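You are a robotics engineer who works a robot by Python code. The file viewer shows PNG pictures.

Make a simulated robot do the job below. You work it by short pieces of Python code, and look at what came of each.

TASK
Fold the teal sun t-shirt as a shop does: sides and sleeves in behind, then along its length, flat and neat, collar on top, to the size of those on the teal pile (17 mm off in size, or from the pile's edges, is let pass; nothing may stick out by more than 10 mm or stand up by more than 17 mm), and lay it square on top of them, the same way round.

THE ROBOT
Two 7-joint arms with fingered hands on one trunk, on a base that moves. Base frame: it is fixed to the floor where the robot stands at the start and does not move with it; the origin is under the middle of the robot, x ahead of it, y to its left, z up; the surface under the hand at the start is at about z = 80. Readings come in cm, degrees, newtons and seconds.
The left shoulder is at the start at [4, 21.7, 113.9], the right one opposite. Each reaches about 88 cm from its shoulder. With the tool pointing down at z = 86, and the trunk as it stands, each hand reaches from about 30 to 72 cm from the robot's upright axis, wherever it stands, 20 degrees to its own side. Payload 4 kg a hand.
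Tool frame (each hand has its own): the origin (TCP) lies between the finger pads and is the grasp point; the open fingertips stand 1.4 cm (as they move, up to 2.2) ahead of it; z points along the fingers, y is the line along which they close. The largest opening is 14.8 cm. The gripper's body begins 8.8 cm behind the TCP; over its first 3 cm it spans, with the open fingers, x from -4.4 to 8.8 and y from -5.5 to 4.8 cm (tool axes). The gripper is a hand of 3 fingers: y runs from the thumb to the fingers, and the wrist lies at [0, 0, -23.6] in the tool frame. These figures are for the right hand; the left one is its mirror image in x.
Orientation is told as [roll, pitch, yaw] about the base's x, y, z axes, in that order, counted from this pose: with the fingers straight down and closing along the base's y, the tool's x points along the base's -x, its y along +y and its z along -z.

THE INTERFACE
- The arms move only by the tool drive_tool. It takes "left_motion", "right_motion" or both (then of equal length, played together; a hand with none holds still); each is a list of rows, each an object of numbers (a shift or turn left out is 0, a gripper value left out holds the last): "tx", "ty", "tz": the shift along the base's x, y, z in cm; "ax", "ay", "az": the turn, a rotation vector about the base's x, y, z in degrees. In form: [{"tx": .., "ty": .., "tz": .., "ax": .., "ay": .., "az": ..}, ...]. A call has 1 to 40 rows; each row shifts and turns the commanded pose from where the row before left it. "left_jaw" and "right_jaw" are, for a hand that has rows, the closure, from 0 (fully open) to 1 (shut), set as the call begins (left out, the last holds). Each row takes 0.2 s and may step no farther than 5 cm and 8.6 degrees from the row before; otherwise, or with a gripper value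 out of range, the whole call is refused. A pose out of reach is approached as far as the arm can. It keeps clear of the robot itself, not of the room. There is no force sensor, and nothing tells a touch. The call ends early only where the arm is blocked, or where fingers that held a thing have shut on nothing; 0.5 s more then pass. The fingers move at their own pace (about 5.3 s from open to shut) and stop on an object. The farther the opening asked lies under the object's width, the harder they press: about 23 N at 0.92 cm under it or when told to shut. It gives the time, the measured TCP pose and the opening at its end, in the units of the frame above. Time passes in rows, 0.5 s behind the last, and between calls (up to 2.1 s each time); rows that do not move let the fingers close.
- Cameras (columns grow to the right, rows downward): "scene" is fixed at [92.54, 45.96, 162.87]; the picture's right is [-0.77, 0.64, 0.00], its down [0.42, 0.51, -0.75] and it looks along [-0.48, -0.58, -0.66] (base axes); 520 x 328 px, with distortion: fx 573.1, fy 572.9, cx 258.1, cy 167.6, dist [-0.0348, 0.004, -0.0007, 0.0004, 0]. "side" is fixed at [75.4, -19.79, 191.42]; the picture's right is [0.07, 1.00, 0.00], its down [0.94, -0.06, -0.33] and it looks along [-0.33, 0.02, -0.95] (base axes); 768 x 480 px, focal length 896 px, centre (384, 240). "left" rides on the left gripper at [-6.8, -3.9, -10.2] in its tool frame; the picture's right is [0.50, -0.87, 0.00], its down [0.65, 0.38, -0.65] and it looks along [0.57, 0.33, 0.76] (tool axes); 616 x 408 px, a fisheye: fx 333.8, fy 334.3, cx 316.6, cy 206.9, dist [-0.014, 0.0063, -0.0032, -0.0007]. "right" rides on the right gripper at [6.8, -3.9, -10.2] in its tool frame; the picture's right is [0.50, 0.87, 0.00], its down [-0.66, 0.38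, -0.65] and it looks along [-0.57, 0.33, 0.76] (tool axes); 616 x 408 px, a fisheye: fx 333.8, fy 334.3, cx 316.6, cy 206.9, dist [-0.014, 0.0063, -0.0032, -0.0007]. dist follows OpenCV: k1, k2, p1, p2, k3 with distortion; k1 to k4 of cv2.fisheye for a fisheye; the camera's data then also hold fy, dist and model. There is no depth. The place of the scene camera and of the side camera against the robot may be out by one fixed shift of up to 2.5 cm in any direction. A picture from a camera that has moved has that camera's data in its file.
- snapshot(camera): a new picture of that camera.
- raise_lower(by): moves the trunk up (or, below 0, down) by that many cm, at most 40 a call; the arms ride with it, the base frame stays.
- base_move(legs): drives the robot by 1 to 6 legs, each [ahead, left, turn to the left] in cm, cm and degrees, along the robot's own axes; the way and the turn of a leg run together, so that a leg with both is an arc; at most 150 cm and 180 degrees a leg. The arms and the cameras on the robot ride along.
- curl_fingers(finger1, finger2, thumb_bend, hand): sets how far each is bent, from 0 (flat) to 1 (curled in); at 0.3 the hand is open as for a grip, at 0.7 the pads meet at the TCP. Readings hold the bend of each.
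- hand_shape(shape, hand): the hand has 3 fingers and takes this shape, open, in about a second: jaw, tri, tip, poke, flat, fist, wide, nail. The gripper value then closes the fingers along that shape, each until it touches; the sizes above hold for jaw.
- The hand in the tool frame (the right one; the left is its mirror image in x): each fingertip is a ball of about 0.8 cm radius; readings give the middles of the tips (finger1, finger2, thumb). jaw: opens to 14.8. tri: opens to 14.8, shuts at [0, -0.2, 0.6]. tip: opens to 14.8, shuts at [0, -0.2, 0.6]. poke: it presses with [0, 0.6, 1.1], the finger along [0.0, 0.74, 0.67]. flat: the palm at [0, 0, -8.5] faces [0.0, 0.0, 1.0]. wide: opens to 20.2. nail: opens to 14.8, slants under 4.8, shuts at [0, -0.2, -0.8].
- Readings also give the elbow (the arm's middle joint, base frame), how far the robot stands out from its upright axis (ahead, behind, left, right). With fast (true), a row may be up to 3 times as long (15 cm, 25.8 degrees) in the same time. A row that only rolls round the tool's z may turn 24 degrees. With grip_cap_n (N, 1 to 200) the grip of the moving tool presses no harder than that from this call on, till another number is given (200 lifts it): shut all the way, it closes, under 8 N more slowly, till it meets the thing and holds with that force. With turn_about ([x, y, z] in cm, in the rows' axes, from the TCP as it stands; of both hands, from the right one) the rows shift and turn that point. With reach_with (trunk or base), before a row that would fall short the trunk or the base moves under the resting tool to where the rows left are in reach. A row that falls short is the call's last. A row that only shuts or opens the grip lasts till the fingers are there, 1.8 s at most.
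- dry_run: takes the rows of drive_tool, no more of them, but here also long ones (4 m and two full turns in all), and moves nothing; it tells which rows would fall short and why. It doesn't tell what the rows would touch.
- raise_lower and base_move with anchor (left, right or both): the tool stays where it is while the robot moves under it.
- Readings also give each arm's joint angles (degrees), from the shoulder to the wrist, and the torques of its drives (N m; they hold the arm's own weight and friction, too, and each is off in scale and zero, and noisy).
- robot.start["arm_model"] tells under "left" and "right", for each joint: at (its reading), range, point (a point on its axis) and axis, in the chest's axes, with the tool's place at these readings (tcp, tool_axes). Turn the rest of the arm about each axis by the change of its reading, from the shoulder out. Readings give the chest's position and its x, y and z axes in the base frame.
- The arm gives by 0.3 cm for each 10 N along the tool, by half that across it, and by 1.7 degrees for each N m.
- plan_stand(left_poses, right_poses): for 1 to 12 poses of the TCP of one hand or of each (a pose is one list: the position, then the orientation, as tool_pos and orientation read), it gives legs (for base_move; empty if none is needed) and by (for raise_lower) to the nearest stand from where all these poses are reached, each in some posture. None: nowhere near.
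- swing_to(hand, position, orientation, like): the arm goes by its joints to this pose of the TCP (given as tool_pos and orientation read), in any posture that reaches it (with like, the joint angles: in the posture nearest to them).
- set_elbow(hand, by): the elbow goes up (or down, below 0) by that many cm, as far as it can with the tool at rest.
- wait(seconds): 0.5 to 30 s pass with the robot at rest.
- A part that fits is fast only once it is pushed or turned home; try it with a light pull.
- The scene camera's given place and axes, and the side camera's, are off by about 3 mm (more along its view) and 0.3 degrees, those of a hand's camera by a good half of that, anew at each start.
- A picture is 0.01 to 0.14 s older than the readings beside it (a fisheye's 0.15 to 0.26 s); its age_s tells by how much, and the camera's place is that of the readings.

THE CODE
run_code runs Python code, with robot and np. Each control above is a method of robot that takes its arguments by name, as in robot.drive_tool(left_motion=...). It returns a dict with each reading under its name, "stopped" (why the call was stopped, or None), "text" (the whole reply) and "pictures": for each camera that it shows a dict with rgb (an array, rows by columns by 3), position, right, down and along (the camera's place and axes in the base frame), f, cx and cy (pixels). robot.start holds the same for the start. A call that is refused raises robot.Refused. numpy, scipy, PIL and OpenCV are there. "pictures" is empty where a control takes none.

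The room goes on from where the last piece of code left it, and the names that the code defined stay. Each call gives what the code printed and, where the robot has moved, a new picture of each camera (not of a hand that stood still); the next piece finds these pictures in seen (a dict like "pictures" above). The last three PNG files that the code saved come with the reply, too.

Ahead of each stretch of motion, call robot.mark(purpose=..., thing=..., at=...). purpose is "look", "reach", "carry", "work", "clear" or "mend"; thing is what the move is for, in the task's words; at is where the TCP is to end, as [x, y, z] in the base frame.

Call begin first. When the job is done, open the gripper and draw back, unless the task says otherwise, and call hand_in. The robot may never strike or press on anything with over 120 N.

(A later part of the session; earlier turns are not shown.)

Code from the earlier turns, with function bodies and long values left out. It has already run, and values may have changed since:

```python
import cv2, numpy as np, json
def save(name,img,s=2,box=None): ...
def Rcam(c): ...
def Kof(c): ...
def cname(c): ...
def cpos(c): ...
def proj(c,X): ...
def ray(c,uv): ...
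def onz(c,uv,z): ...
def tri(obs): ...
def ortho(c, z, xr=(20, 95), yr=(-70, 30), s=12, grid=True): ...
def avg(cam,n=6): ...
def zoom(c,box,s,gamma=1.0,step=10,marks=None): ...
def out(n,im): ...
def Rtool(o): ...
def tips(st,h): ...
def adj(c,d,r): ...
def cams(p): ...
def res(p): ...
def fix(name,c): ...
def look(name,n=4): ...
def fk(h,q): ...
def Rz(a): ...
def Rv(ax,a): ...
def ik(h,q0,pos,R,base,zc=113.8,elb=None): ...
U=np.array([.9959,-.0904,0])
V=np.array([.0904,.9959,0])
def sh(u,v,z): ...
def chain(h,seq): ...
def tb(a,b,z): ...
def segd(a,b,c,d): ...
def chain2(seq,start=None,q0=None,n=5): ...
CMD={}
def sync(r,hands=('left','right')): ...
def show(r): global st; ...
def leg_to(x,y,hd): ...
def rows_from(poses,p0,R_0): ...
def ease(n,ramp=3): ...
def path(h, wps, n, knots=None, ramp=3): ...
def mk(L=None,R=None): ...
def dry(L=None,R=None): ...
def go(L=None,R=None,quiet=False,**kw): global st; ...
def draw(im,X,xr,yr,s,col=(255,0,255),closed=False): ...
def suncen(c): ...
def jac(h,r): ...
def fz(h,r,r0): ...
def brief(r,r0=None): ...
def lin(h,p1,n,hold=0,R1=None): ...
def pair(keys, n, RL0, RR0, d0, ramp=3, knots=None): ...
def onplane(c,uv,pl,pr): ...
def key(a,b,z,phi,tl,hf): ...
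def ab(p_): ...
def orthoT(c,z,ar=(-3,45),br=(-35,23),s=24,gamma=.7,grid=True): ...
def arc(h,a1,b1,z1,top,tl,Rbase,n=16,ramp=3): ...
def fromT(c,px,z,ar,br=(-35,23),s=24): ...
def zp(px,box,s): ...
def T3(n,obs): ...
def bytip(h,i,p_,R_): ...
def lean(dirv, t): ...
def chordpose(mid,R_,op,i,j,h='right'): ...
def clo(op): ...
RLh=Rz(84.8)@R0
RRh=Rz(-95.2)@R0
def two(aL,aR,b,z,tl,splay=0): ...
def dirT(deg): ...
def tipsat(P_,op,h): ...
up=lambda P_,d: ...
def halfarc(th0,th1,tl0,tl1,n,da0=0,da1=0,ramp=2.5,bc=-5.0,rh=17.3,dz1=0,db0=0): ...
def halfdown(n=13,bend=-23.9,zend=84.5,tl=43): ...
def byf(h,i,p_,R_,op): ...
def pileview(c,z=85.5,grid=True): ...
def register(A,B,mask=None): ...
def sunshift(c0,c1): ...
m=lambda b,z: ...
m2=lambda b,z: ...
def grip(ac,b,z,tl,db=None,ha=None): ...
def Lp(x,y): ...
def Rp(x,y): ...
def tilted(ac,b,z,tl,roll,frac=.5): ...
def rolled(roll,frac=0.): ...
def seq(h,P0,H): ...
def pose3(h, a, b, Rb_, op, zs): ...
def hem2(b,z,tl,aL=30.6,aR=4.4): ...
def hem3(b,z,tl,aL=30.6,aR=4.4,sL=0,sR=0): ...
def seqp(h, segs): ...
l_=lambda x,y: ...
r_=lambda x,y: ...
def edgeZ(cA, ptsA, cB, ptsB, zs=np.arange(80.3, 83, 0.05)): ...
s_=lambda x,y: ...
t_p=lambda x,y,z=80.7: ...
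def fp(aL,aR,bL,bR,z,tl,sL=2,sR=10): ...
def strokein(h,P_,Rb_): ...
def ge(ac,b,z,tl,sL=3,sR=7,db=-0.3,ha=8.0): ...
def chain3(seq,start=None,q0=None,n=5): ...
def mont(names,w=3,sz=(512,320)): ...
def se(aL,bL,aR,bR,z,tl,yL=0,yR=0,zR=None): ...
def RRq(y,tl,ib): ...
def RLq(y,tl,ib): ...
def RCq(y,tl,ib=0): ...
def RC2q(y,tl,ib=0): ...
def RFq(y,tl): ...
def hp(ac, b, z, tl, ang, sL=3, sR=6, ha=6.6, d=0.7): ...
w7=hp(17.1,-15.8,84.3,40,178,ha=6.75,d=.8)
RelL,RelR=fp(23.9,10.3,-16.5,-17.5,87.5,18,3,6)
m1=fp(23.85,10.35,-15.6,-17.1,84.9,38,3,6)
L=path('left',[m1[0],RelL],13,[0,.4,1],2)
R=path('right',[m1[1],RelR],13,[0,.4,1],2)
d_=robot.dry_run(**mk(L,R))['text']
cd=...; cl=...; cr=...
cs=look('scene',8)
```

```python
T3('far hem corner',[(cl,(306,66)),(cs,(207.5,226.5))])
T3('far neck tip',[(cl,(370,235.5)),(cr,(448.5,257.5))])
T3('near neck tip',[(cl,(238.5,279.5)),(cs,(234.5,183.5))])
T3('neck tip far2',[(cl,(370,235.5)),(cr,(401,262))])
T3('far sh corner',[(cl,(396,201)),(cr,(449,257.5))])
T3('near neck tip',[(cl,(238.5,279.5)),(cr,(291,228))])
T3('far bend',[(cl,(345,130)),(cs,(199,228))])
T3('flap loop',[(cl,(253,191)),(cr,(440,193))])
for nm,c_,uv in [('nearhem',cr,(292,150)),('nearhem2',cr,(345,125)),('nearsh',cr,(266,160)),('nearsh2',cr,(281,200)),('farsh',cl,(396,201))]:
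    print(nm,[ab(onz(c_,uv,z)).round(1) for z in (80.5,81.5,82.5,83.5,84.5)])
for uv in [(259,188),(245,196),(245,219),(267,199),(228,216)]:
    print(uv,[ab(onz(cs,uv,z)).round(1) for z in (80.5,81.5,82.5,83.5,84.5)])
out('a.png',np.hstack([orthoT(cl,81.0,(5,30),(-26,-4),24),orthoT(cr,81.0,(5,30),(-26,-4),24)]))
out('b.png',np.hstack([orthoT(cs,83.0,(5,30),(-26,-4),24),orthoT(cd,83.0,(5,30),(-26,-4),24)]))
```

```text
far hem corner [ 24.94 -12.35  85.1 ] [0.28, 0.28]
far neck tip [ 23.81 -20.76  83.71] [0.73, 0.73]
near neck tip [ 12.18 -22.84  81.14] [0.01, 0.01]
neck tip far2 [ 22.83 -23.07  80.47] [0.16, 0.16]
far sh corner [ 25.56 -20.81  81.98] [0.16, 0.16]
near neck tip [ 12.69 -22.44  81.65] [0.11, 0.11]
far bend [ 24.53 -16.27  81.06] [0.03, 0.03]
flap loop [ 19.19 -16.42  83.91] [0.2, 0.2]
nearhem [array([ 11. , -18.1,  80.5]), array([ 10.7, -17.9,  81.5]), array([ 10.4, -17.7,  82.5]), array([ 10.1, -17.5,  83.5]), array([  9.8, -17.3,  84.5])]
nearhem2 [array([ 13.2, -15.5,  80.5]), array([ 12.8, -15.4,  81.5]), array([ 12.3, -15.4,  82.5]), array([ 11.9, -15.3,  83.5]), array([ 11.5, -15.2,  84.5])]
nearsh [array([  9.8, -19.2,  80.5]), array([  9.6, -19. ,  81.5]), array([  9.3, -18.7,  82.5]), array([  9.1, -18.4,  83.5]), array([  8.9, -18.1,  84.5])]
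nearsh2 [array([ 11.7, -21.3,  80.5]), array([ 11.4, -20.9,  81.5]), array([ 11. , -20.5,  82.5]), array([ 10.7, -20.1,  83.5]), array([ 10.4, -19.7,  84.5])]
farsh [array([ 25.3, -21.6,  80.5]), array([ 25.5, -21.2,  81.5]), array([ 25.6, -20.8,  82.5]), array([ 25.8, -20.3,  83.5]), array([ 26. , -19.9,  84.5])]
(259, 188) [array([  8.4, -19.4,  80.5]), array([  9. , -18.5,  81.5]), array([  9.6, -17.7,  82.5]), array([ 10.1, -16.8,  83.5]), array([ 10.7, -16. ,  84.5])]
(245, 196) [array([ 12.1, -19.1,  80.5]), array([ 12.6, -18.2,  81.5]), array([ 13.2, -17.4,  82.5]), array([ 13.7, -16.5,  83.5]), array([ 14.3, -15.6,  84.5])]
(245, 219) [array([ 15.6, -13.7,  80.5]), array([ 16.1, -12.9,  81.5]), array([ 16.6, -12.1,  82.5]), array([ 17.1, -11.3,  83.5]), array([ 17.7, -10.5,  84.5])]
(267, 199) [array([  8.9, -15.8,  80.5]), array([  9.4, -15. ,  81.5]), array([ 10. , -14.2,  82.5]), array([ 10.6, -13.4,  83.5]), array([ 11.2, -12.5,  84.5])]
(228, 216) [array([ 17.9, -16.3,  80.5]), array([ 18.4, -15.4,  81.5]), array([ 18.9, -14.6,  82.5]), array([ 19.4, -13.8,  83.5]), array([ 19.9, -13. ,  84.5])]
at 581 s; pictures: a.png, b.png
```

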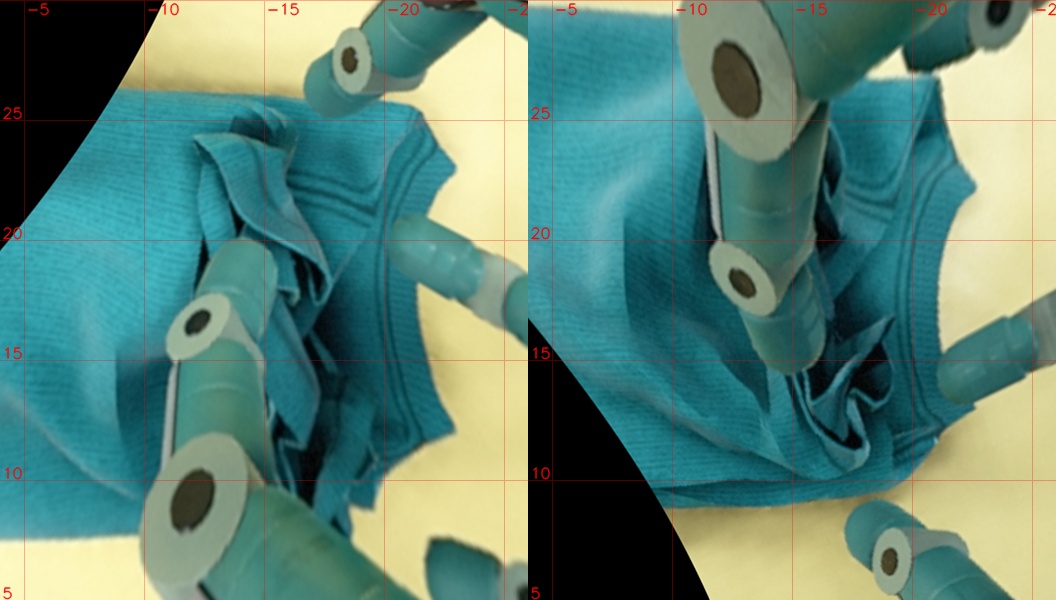

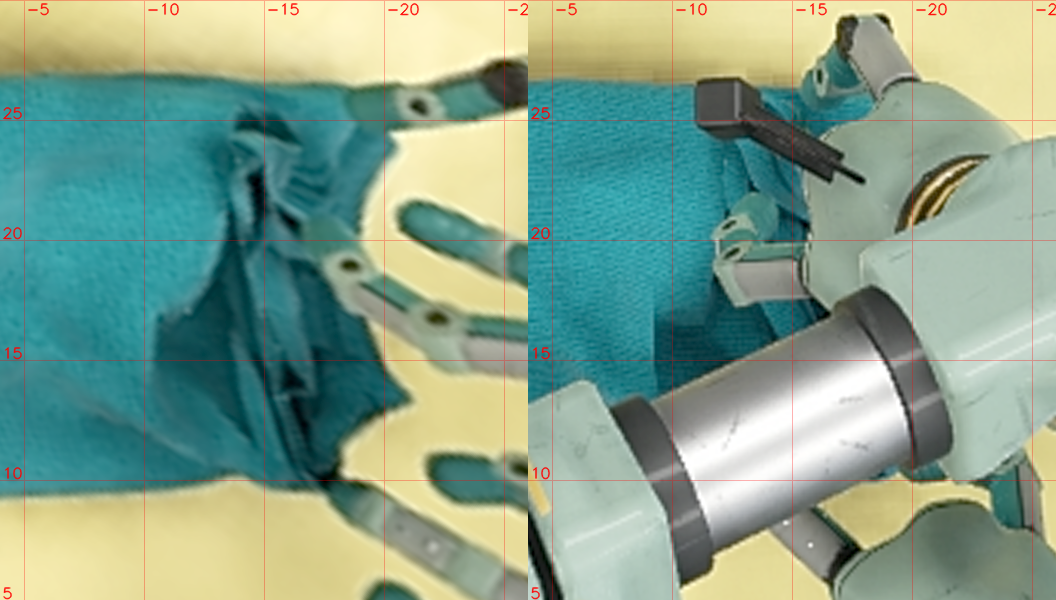

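```python
OPS=3.0
def sk(b0,z0,tl,aL=20.9,aR=14.0,sL=9,sR=11,dbR=-.5):
    return byf('left',0,tb(aL,b0,z0),lean(V,tl)@lean(-U,sL)@RLh,OPS),byf('right',0,tb(aR,b0+dbR,z0),lean(V,tl)@lean(U,sR)@RRh,OPS)
s0=sk(-7.0,87.3,-4); s1=sk(-5.5,84.6,-13); s2=sk(-9,83.0,-13); s3=sk(-13,82.4,-11); s4=sk(-16.5,82.1,-7,21.0,13.8); s5=sk(-19,82.1,-4,21.2,13.6); s6=sk(-20.3,83.6,0,21.5,13.3)
for s in (s1,s3,s4,s5): print(tipsat(s[0],OPS,'left').round(1).tolist(),tipsat(s[1],OPS,'right').round(1).tolist())
Bn=(-2.76,-16.28,-12,114.3)
chain3([('s%d'%i,)+s+(Bn,) for i,s in enumerate((s0,s1,s2,s3,s4,s5,s6))])
def twoseg(h,i): return seqp(h,[([s0[i],s1[i]],13,[0,.7,1],2.5),([s2[i],s3[i],s4[i],s5[i],s6[i]],22,[0,.22,.46,.68,.85,1],2)])
L=twoseg('left',0); R=twoseg('right',1)
dry(L,R)
```

```text
[[20.9, -5.5, 84.6], [20.9, -9.4, 85.5], [24.3, -7.6, 84.5]] [[14.0, -6.0, 84.6], [14.0, -9.9, 85.5], [10.6, -8.1, 84.4]]
[[20.9, -13.0, 82.4], [20.9, -16.9, 83.2], [24.3, -15.1, 82.3]] [[14.0, -13.5, 82.4], [14.0, -17.4, 83.2], [10.6, -15.6, 82.1]]
[[21.0, -16.5, 82.1], [21.0, -20.5, 82.6], [24.4, -18.5, 81.8]] [[13.8, -17.0, 82.1], [13.8, -21.0, 82.6], [10.4, -19.1, 81.7]]
[[21.2, -19.0, 82.1], [21.2, -23.0, 82.4], [24.6, -21.0, 81.7]] [[13.6, -19.5, 82.1], [13.6, -23.5, 82.4], [10.2, -21.5, 81.6]]
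s0     | l q[  98.   31. -111.   88.  -98.   90.   31.] e0.0 elb[ 10.  15. 118.] r51 | r q[  98.  -12. -105.   90. -120.   93. -112.] e0.0 elb[  7. -35. 119.] r50 gap 13
s1     | l q[  96.   38. -113.   89.  -91.   79.   28.] e0.0 elb[  9.  18. 117.] r50 | r q[  95.  -21. -108.   78. -123.  102. -120.] e0.0 elb[  5. -29. 116.] r54 gap 13
s2     | l q[  95.   33. -114.   87.  -89.   75.   31.] e0.0 elb[ 10.  15. 116.] r51 | r q[  94.  -16. -110.   85. -124.   99. -116.] e0.0 elb[  6. -32. 116.] r52 gap 13
s3     | l q[  95.   26. -114.   84.  -89.   75.   35.] e0.0 elb[ 11.  11. 116.] r52 | r q[  95.   -9. -112.   94. -125.   95. -112.] e0.0 elb[  7. -37. 116.] r49 gap 13
s4     | l q[  94.   18. -115.   79.  -91.   78.   38.] e0.0 elb[ 12.   7. 116.] r54 | r q[  95.   -1. -113.  102. -126.   89. -108.] e0.0 elb[  7. -42. 117.] r46 gap 13
s5     | l q[  94.   13. -115.   74.  -91.   81.   38.] e0.0 elb[ 13.   3. 116.] r55 | r q[  95.    5. -113.  107. -127.   85. -106.] e0.0 elb[  7. -45. 117.] r44 gap 13
s6     | l q[  95.    8. -116.   70.  -92.   87.   36.] e0.0 elb[ 13.   0. 117.] r56 | r q[  97.   10. -112.  112. -127.   82. -105.] e0.0 elb[  7. -49. 118.] r42 gap 14
every row is in reach
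left fingertips at the last pose, as now bent (base frame): [[48.6, -21.5, 83.6], [48.1, -26.9, 83.6], [53.0, -24.6, 82.9]]
right fingertips at the last pose, as now bent (base frame): [[41.2, -21.5, 83.7], [40.7, -26.9, 83.7], [36.3, -23.7, 82.8]]
at 581 s; pictures: scene, side
```

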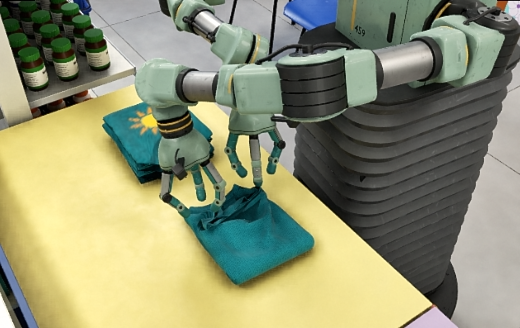

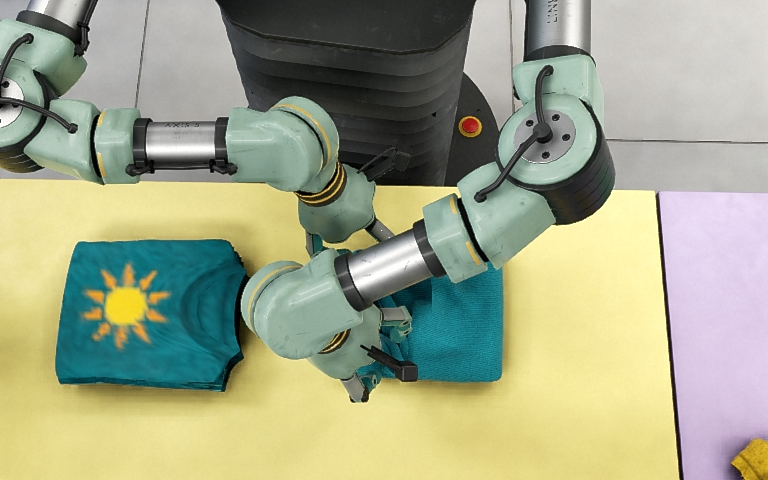

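```python
s1=sk(-6.0,84.6,-12)
def twoseg(h,i): return seqp(h,[([s0[i],s1[i]],13,[0,.7,1],2.5),([s2[i],s3[i],s4[i]],15,[0,.3,.66,1],2)])
L=twoseg('left',0); R=twoseg('right',1)
robot.mark(purpose='work',thing='teal sun t-shirt: smooth the hem flat',at=s4[0][0].round(1).tolist())
r=go(L,R,left_jaw=clo(OPS),right_jaw=clo(OPS))
cd=look('side'); cs=look('scene'); cl=look('left'); cr=look('right')
out('a.png',orthoT(cd,81.4,(0,35),(-35,10),22))
out('b.png',np.vstack([zoom(cl,(60,0,560,408),1.7,.7,20),zoom(cr,(60,0,560,408),1.7,.7,20)]))
out('c.png',zoom(cs,(160,150,360,320),5,.7,10))
```

```text
t 586.8 stopped None base [-2.76, -16.28, -12.0] chest z 114.3
  left [49.86, -20.25, 82.76] [8.7, 6.9, 84.5] cmd [ 49.82 -20.36  82.75] open 2.95 bend [0.62, 0.62, 0.62]
    q [86.2, 22.1, -99.1, 82.0, -108.4, 91.1, 37.2] tq [11.02, -0.67, 10.16, 0.22, 0.21, -0.15, -0.15] elb [42.1, 7.3, 111.6]
    tips [[-2.07, 1.25, 0.58], [1.99, 1.2, 0.57], [-0.04, -2.33, 0.61]] z [82.13 82.62 81.81]
  right [40.13, -20.08, 82.74] [10.9, -6.9, -95.3] cmd [ 40.14 -19.99  82.71] open 3.01 bend [0.62, 0.62, 0.62]
    q [92.1, -0.1, -108.2, 103.2, -131.7, 96.0, -110.7] tq [14.42, 1.03, 4.54, 1.05, 0.24, 0.25, -0.25] elb [33.0, -43.3, 114.8]
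    tips [[1.94, 1.13, 0.59], [-2.02, 1.24, 0.66], [-0.04, -2.23, 0.61]] z [82.14 82.57 81.73]
at 587 s; pictures: scene, right, left, side, a.png, b.png, c.png
```

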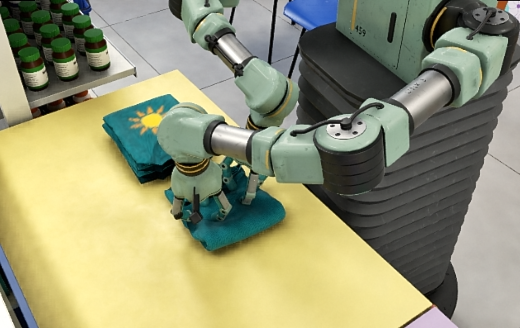

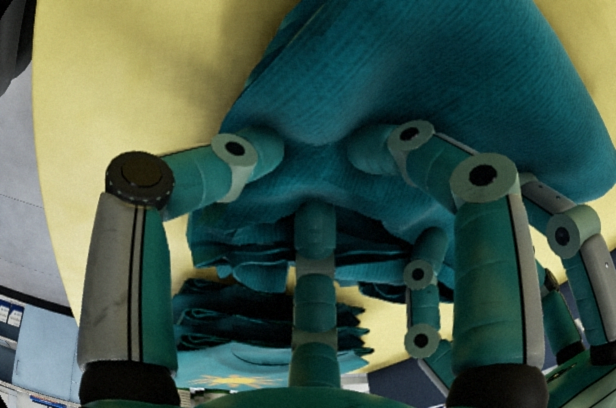

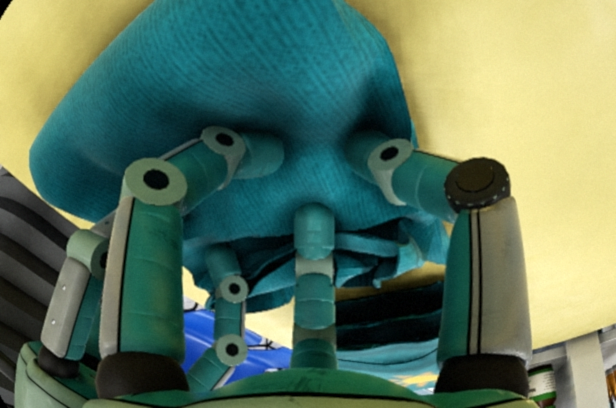

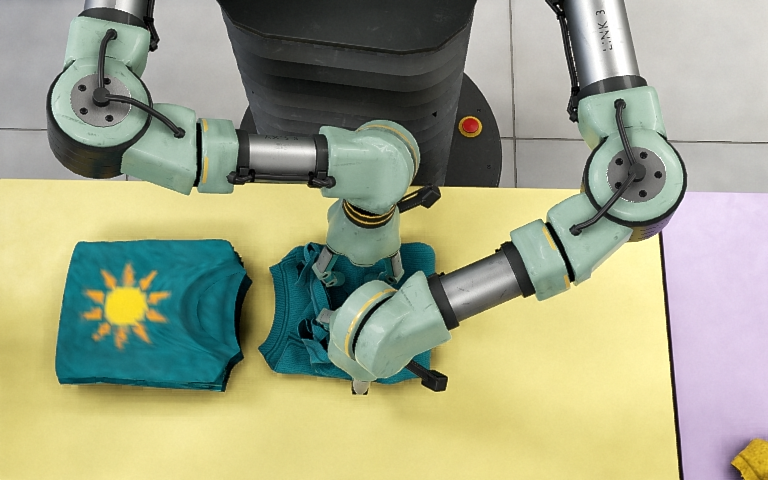

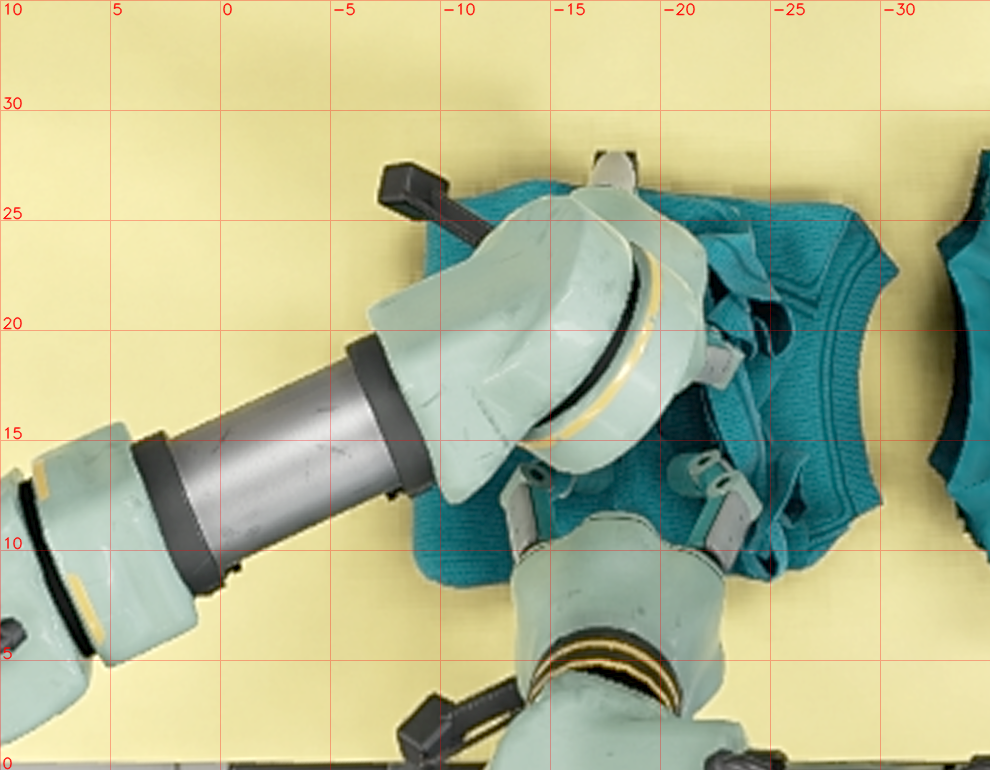

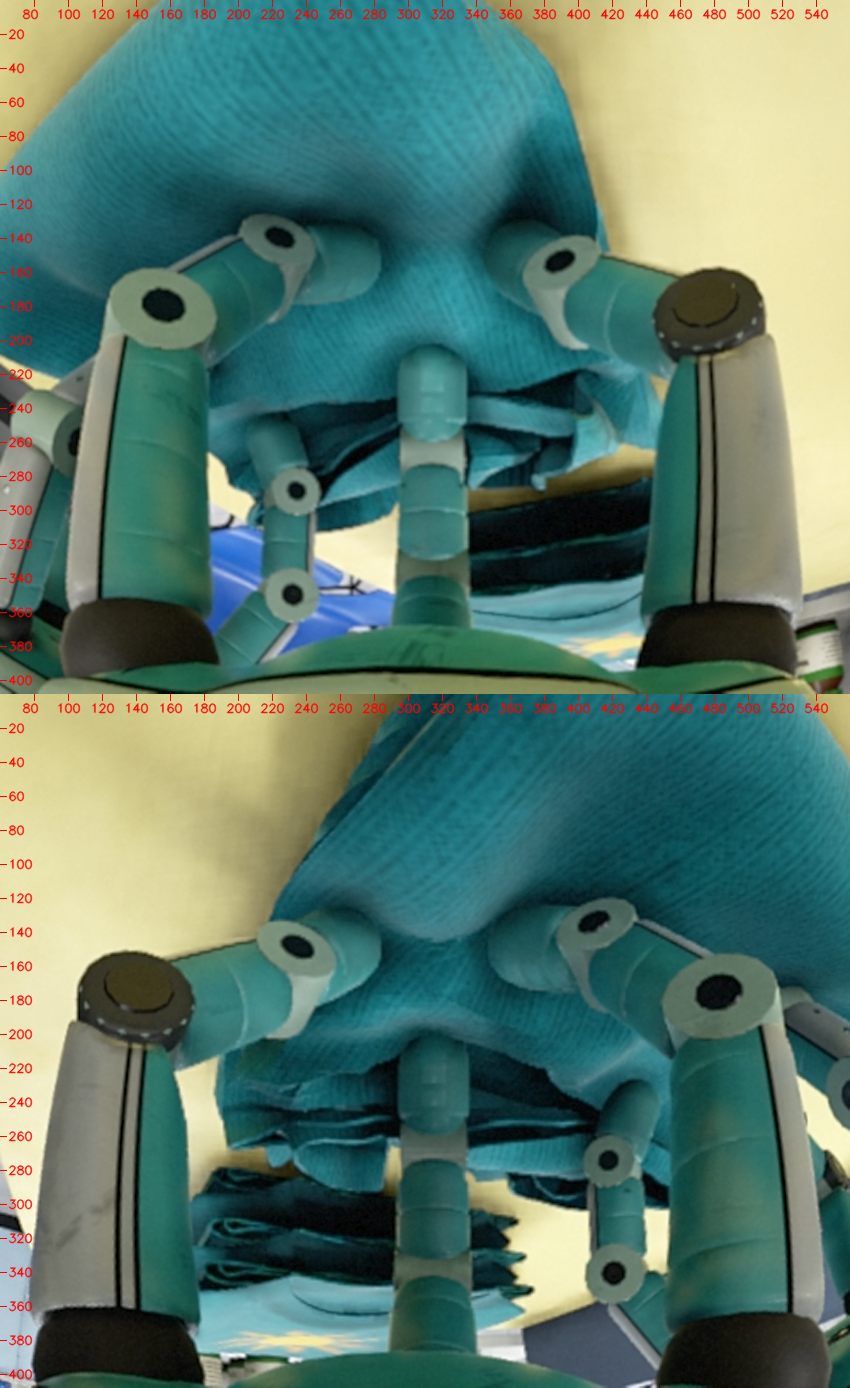

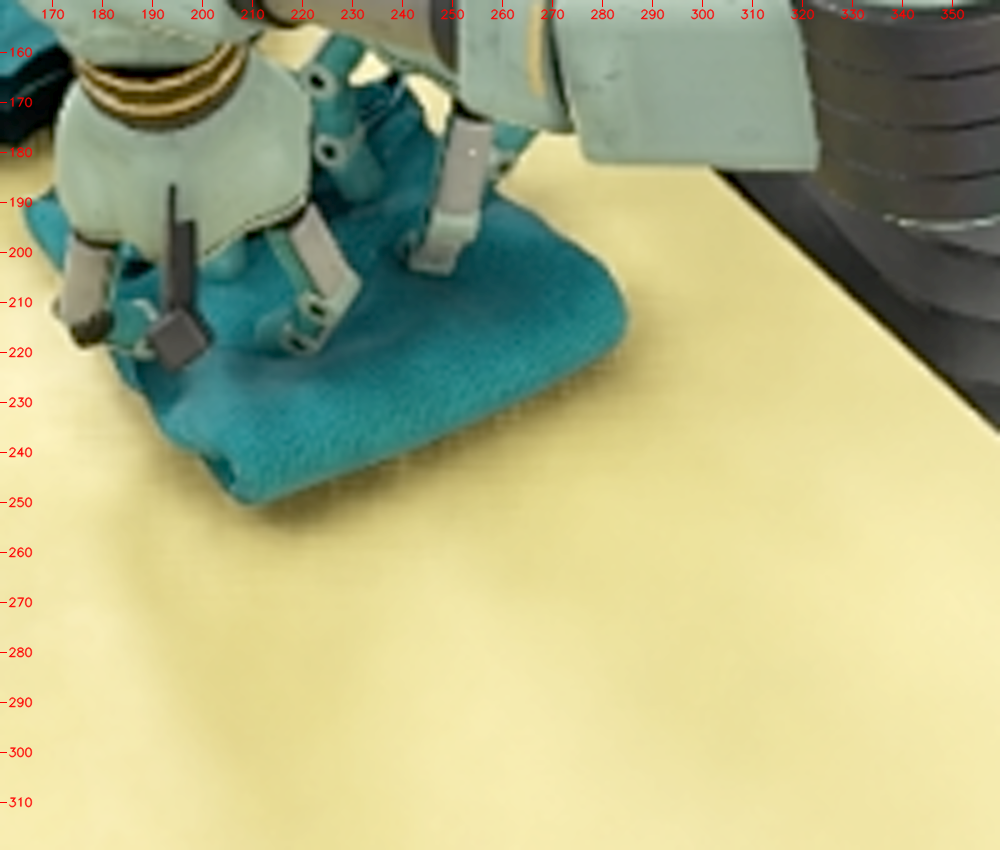

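```python
dL=(CMD['left'][0]+8.5*V,CMD['left'][1]); dR=(CMD['right'][0]+8.5*V,CMD['right'][1])
L=path('left',[dL],14,None,2.5); R=path('right',[dR],14,None,2.5)
d_=robot.dry_run(**mk(L,R))['text']; print(d_[:300])
if d_.startswith('every'):
    robot.mark(purpose='mend',thing='teal sun t-shirt: slide back from the pile',at=dL[0].round(1).tolist())
    r=go(L,R)
    cd=look('side'); cs=look('scene'); cl=look('left'); cr=look('right')
    out('a.png',orthoT(cd,81.4,(0,35),(-35,10),22))
    out('b.png',np.vstack([zoom(cl,(60,0,560,408),1.7,.7,20),zoom(cr,(60,0,560,408),1.7,.7,20)]))
    out('c.png',zoom(cs,(160,150,360,320),5,.7,10))
```

```text
every row is in reach
left fingertips at the last pose, as now bent (base frame): [[49.5, -9.9, 82.0], [49.1, -13.9, 82.5], [52.7, -12.3, 81.8]]
right fingertips at the last pose, as now bent (base frame): [[42.3, -10.0, 82.1], [41.9, -13.9, 82.5], [38.7, -11.7, 81.6]]
t 590.3 stopped None base [-2.76, -16.28, -12.0] chest z 114.52
  left [50.55, -11.83, 82.7] [8.6, 7.0, 84.4] cmd [ 50.59 -11.9   82.75] open 2.69 bend [0.65, 0.64, 0.62]
    q [86.7, 33.6, -100.3, 88.6, -108.3, 90.4, 32.2] tq [10.8, 0.82, 9.7, -0.48, 0.29, 0.18, -0.23] elb [40.7, 14.5, 112.2]
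    tips [[-1.54, 0.87, 0.52], [1.66, 0.98, 0.56], [-0.06, -2.11, 0.58]] z [82.13 82.5  81.81]
  right [40.83, -11.73, 82.71] [10.8, -7.1, -95.4] cmd [ 40.91 -11.52  82.71] open 3.01 bend [0.62, 0.62, 0.62]
    q [90.3, -12.9, -106.7, 89.3, -129.7, 97.7, -112.9] tq [13.34, -0.87, 5.91, 0.7, 0.08, -0.29, -0.18] elb [33.2, -35.1, 113.9]
    tips [[1.94, 1.13, 0.59], [-1.96, 1.07, 0.57], [0.02, -2.33, 0.62]] z [82.11 82.6  81.67]
at 591 s; pictures: scene, right, left, side, a.png, b.png, c.png
```

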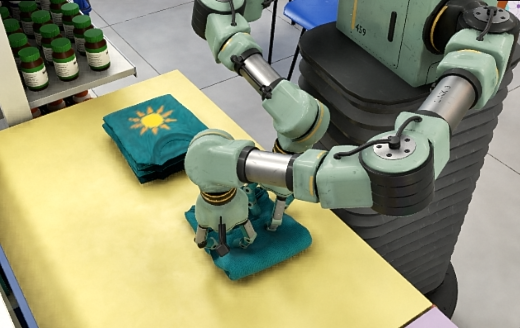

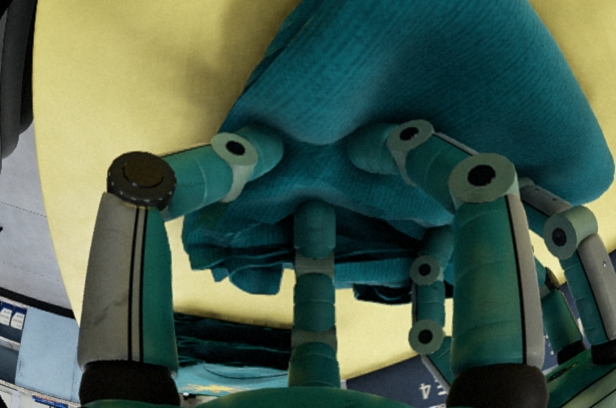

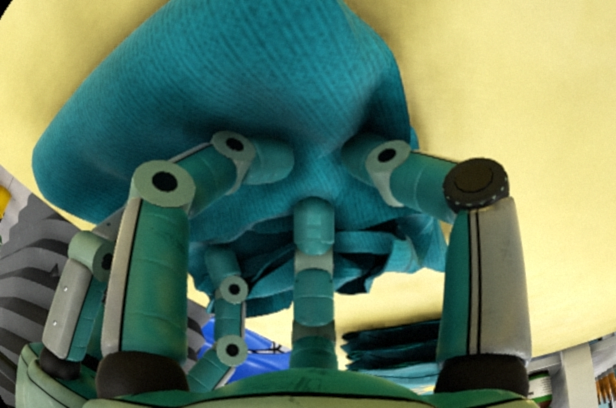

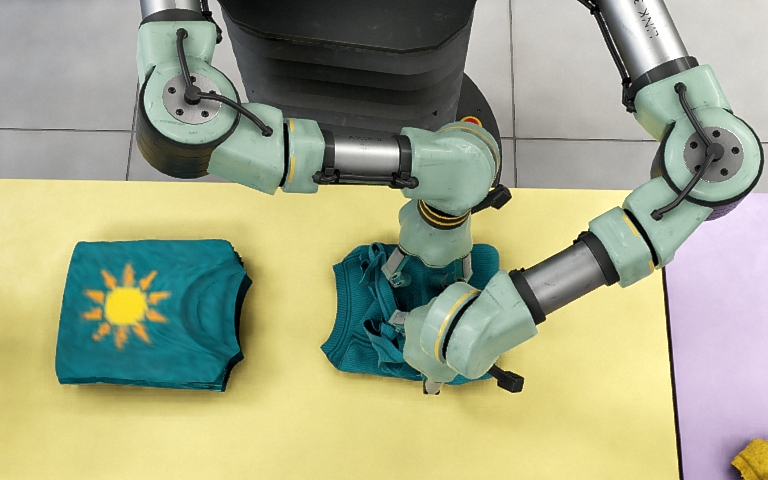

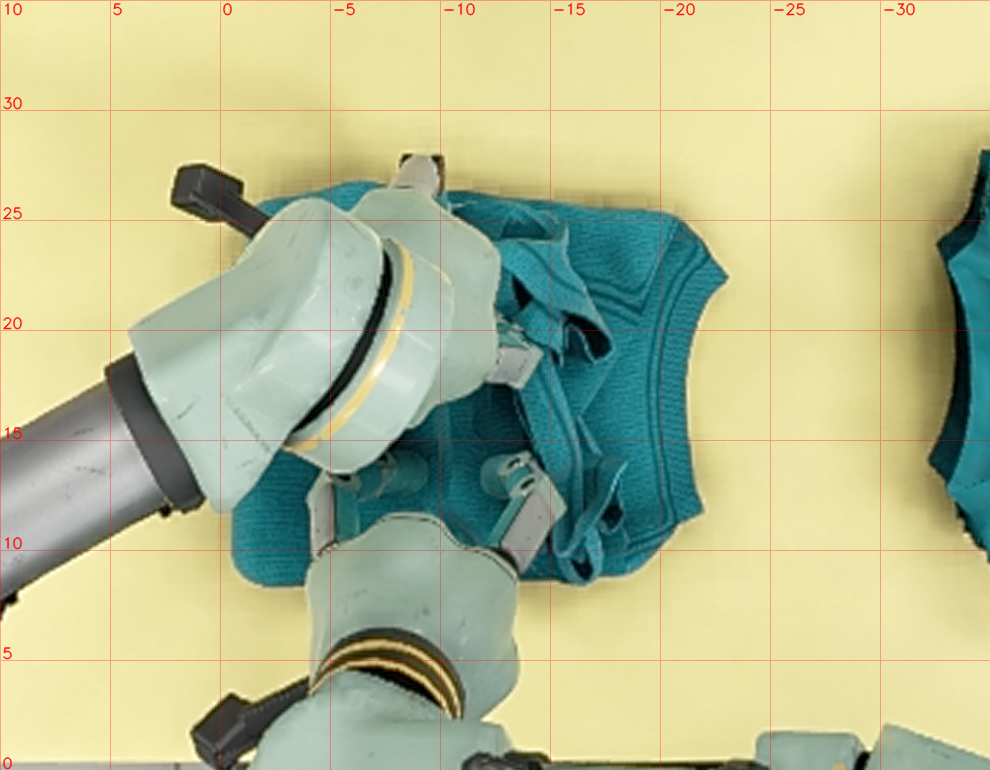

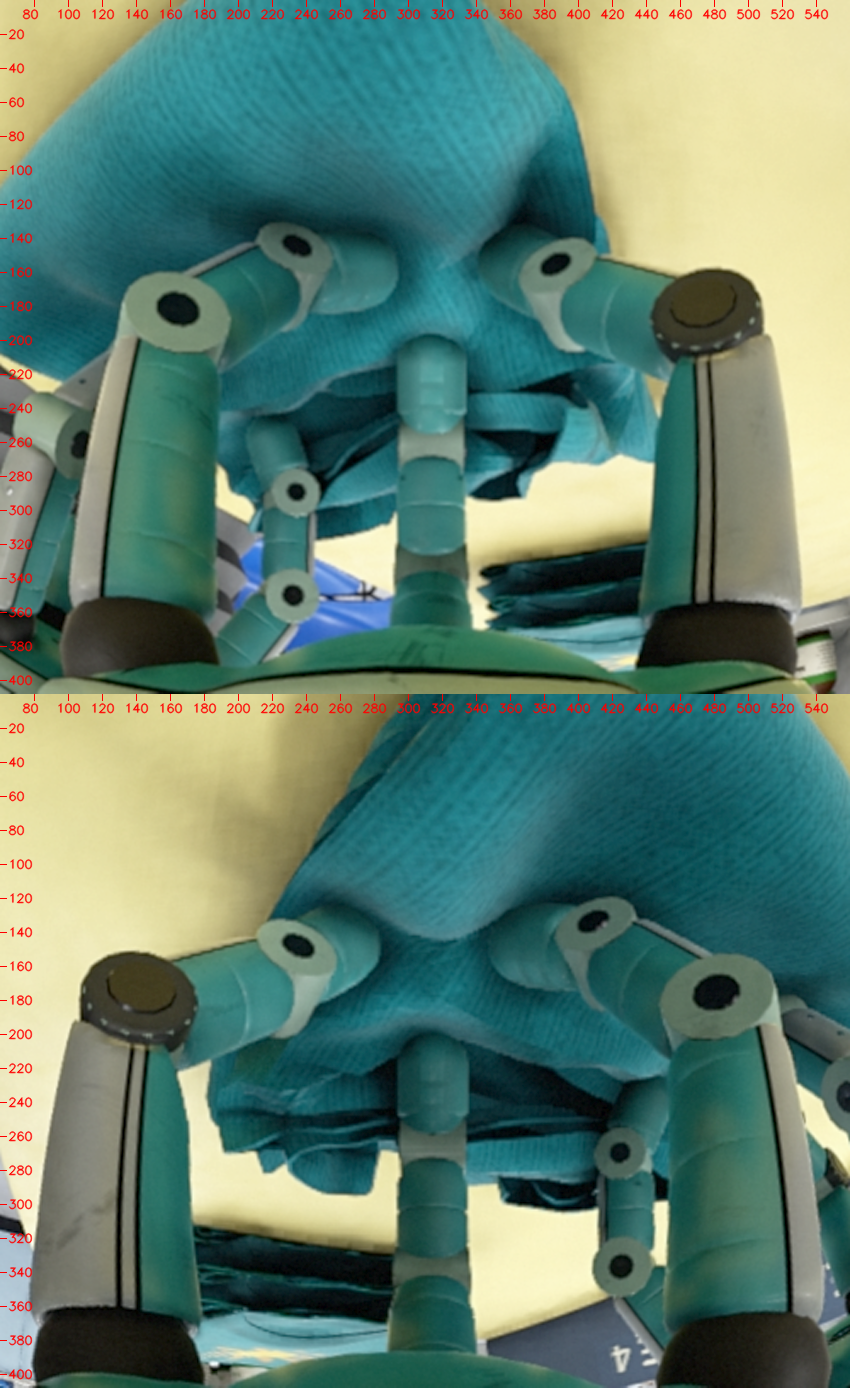

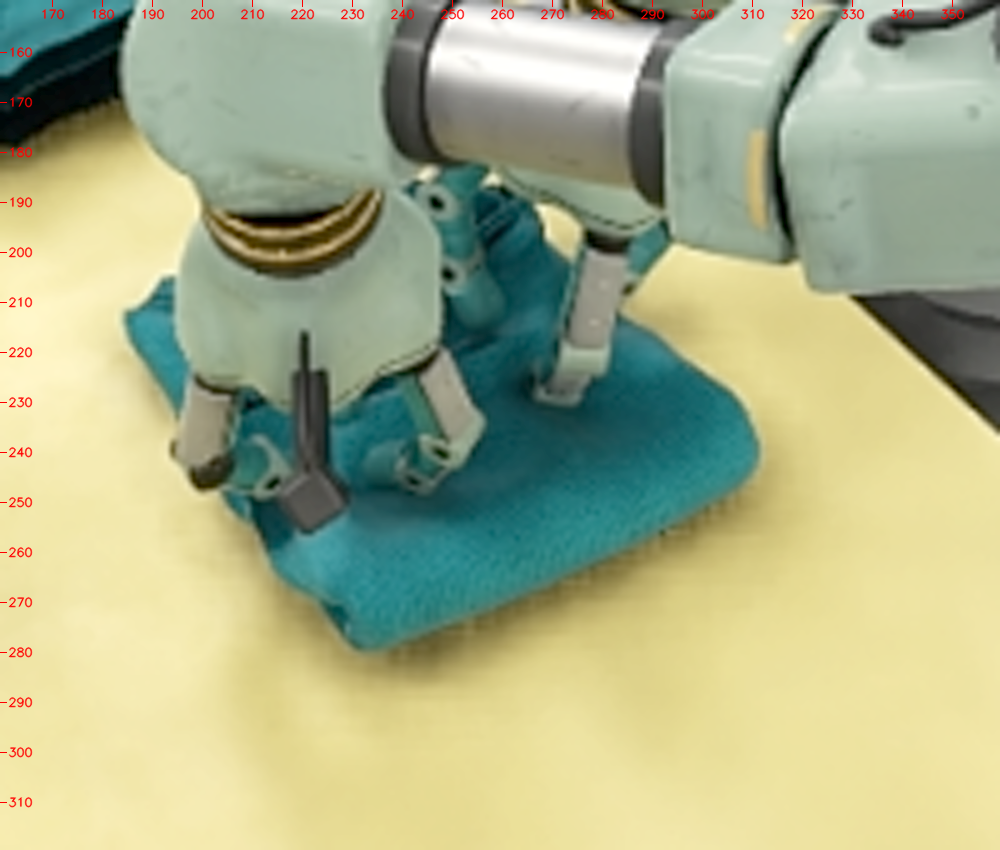

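```python
u1=sk(-8.3,84.3,-5,21.0,13.6)
robot.mark(purpose='work',thing='teal sun t-shirt: smooth the hem flat',at=u1[0][0].round(1).tolist())
r=go(path('left',[u1[0]],5,None,2),path('right',[u1[1]],5,None,2))
cd=look('side'); cs=look('scene'); cl=look('left'); cr=look('right')
out('a.png',zoom(cd,(300,225,520,405),5,.7,10))
out('b.png',np.vstack([zoom(cl,(150,100,480,330),3,.65,20),zoom(cr,(150,100,480,330),3,.65,20)]))
out('c.png',zoom(cs,(160,150,360,320),5,.7,10))
```

```text
t 593.4 stopped None base [-2.76, -16.28, -12.0] chest z 114.52
  left [50.54, -12.28, 84.82] [8.5, 4.9, 84.6] cmd [ 50.56 -12.22  84.88] open 2.86 bend [0.62, 0.62, 0.62]
    q [89.6, 32.3, -101.0, 89.1, -108.5, 93.6, 33.2] tq [11.31, -0.61, 10.97, -0.51, 0.35, 0.08, -0.15] elb [41.0, 13.7, 113.8]
    tips [[-2.01, 1.18, 0.6], [1.95, 1.32, 0.57], [-0.02, -2.31, 0.56]] z [84.23 84.62 83.93]
  right [40.61, -12.18, 84.76] [11.1, -4.8, -95.4] cmd [ 40.68 -11.82  84.84] open 3.07 bend [0.62, 0.62, 0.62]
    q [92.2, -10.2, -104.5, 93.5, -129.2, 97.4, -111.3] tq [15.01, 0.87, 6.08, 0.42, -0.01, -0.09, -0.22] elb [33.3, -36.8, 115.2]
    tips [[1.94, 1.13, 0.59], [-1.96, 1.07, 0.57], [0.02, -2.33, 0.62]] z [84.24 84.57 83.71]
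at 593 s; pictures: scene, right, left, side, a.png, b.png, c.png
```

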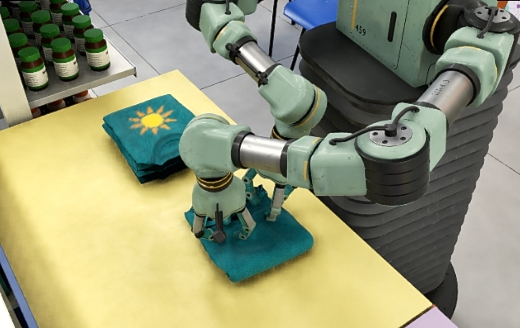

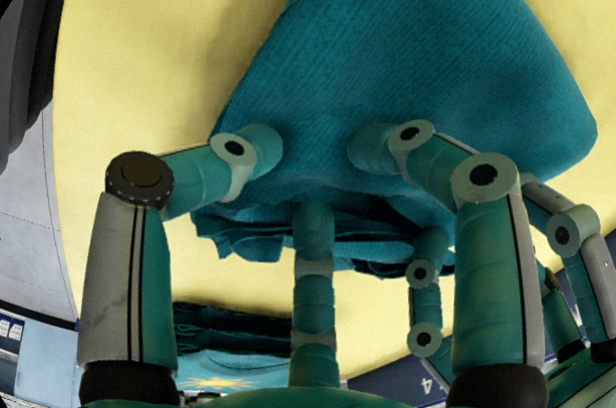

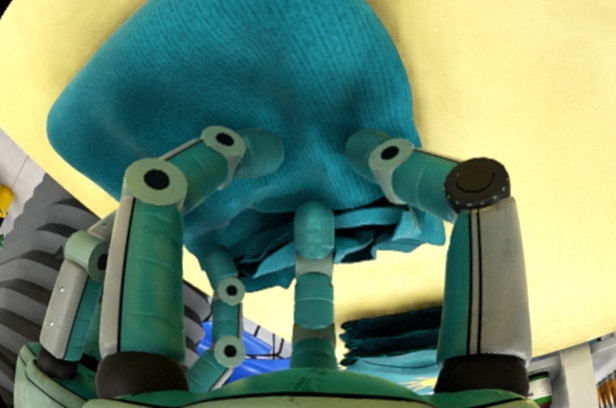

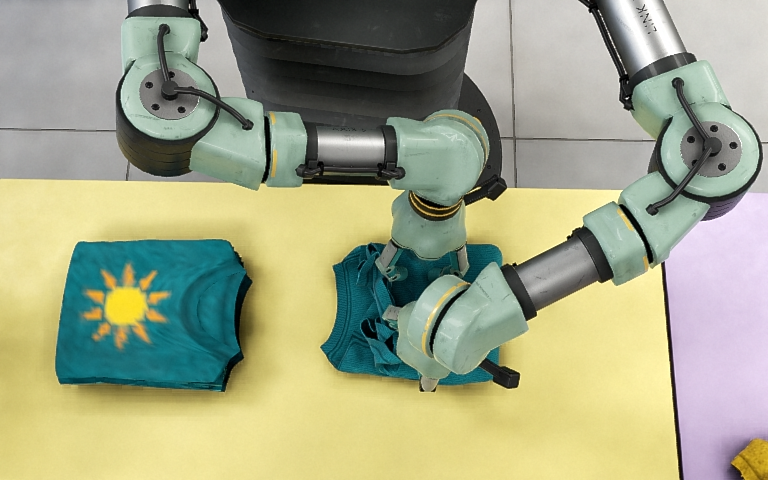

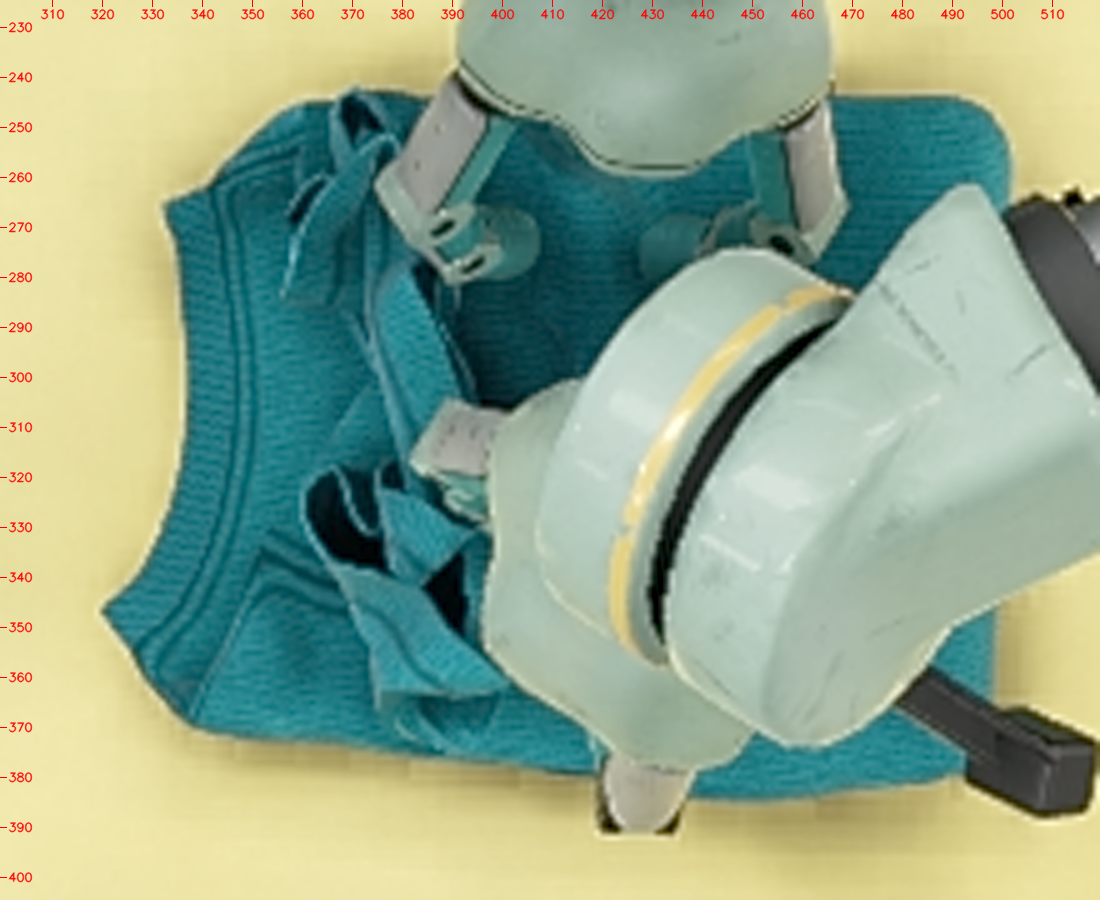

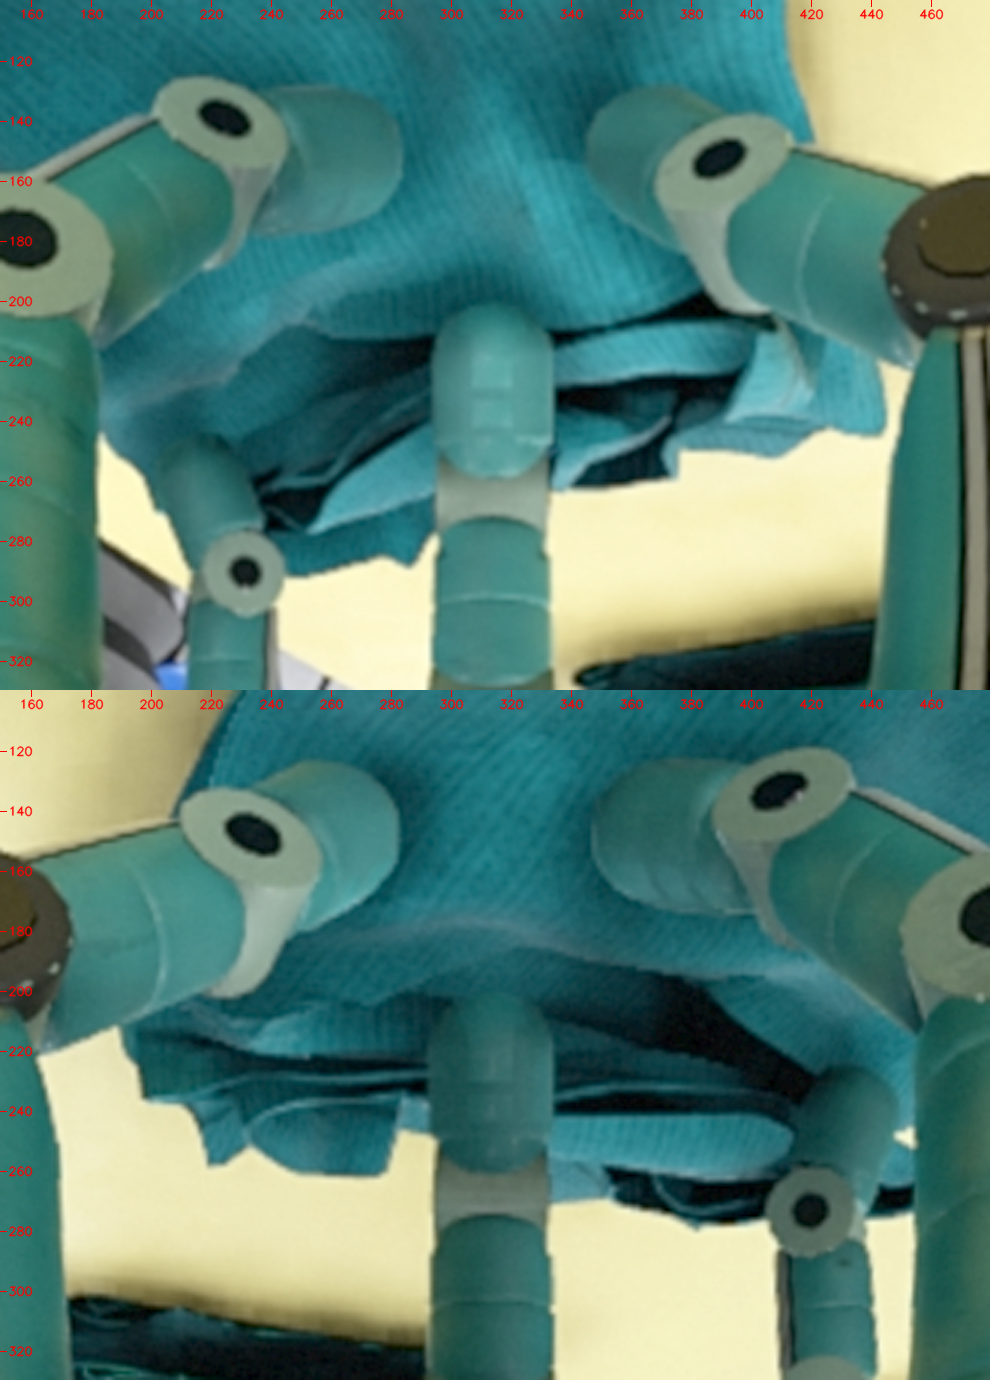

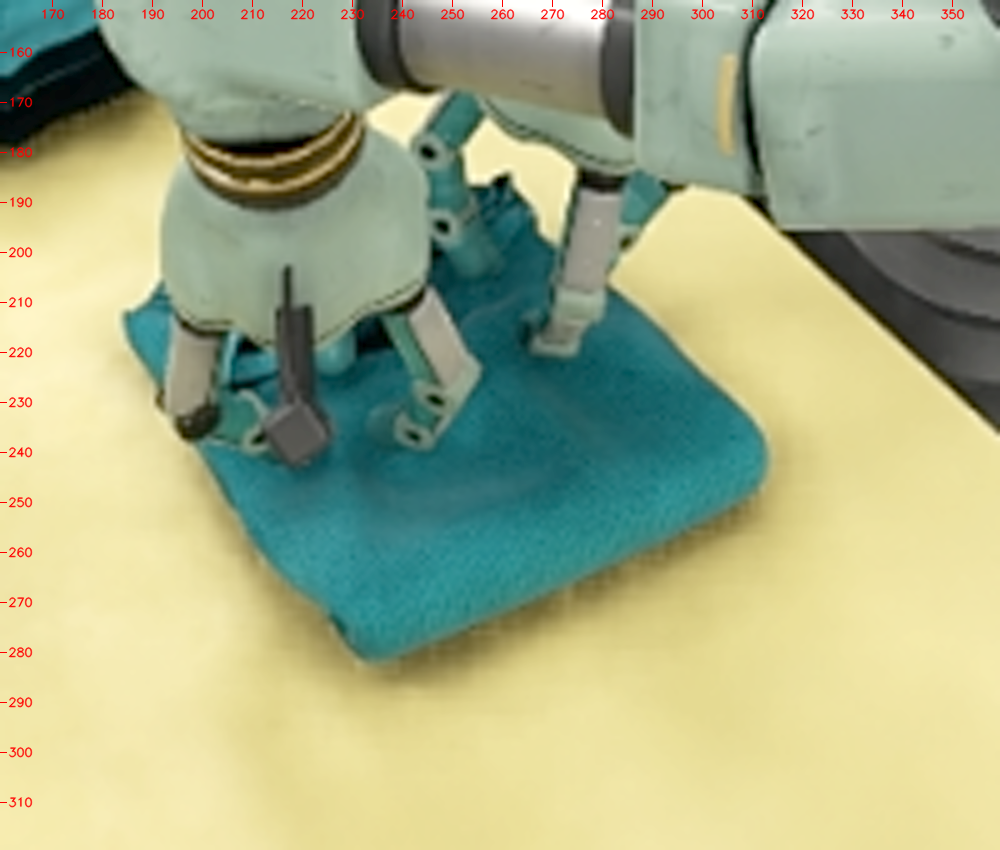

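```python
u2=sk(-11.0,83.85,-3,20.5,13.5); u3=sk(-14.8,83.7,-2,20.5,13.4)
for s in (u2,u3): print(tipsat(s[0],OPS,'left').round(1).tolist(),tipsat(s[1],OPS,'right').round(1).tolist())
robot.mark(purpose='work',thing='teal sun t-shirt: smooth the hem flat',at=u3[0][0].round(1).tolist())
r=go(path('left',[u2[0],u3[0]],12,[0,.42,1],2),path('right',[u2[1],u3[1]],12,[0,.42,1],2))
cd=look('side'); cs=look('scene'); cl=look('left'); cr=look('right')
out('a.png',zoom(cd,(280,225,520,405),4.6,.7,10))
out('b.png',np.vstack([zoom(cl,(150,100,480,330),3,.65,20),zoom(cr,(150,100,480,330),3,.65,20)]))
out('c.png',zoom(cs,(160,150,360,320),5,.7,10))
```

```text
[[20.5, -11.0, 83.8], [20.5, -15.0, 84.1], [23.9, -13.0, 83.4]] [[13.5, -11.5, 83.8], [13.5, -15.5, 84.1], [10.1, -13.5, 83.3]]
[[20.5, -14.8, 83.7], [20.5, -18.8, 83.8], [23.9, -16.8, 83.2]] [[13.4, -15.3, 83.7], [13.4, -19.3, 83.8], [10.0, -17.3, 83.1]]
t 597.0 stopped None base [-2.76, -16.28, -12.0] chest z 114.33
  left [49.39, -18.71, 84.09] [8.7, 1.7, 84.5] cmd [ 49.47 -18.67  84.18] open 2.87 bend [0.62, 0.62, 0.62]
    q [89.3, 21.6, -101.6, 83.9, -109.6, 95.6, 38.2] tq [11.61, 0.24, 10.63, -0.25, 0.38, 0.08, -0.16] elb [42.2, 7.0, 113.4]
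    tips [[-2.01, 1.18, 0.6], [1.95, 1.32, 0.57], [-0.02, -2.31, 0.56]] z [83.62 83.78 83.19]
  right [39.82, -18.57, 84.11] [11.0, -2.1, -95.3] cmd [ 39.89 -18.31  84.14] open 3.07 bend [0.62, 0.62, 0.62]
    q [91.4, 1.5, -104.6, 105.6, -132.4, 95.0, -108.9] tq [14.93, 0.14, 6.1, 0.62, -0.11, 0.01, -0.2] elb [32.9, -44.2, 114.6]
    tips [[1.94, 1.13, 0.59], [-1.96, 1.07, 0.57], [0.02, -2.33, 0.62]] z [83.68 83.83 83.06]
at 597 s; pictures: scene, right, left, side, a.png, b.png, c.png
```

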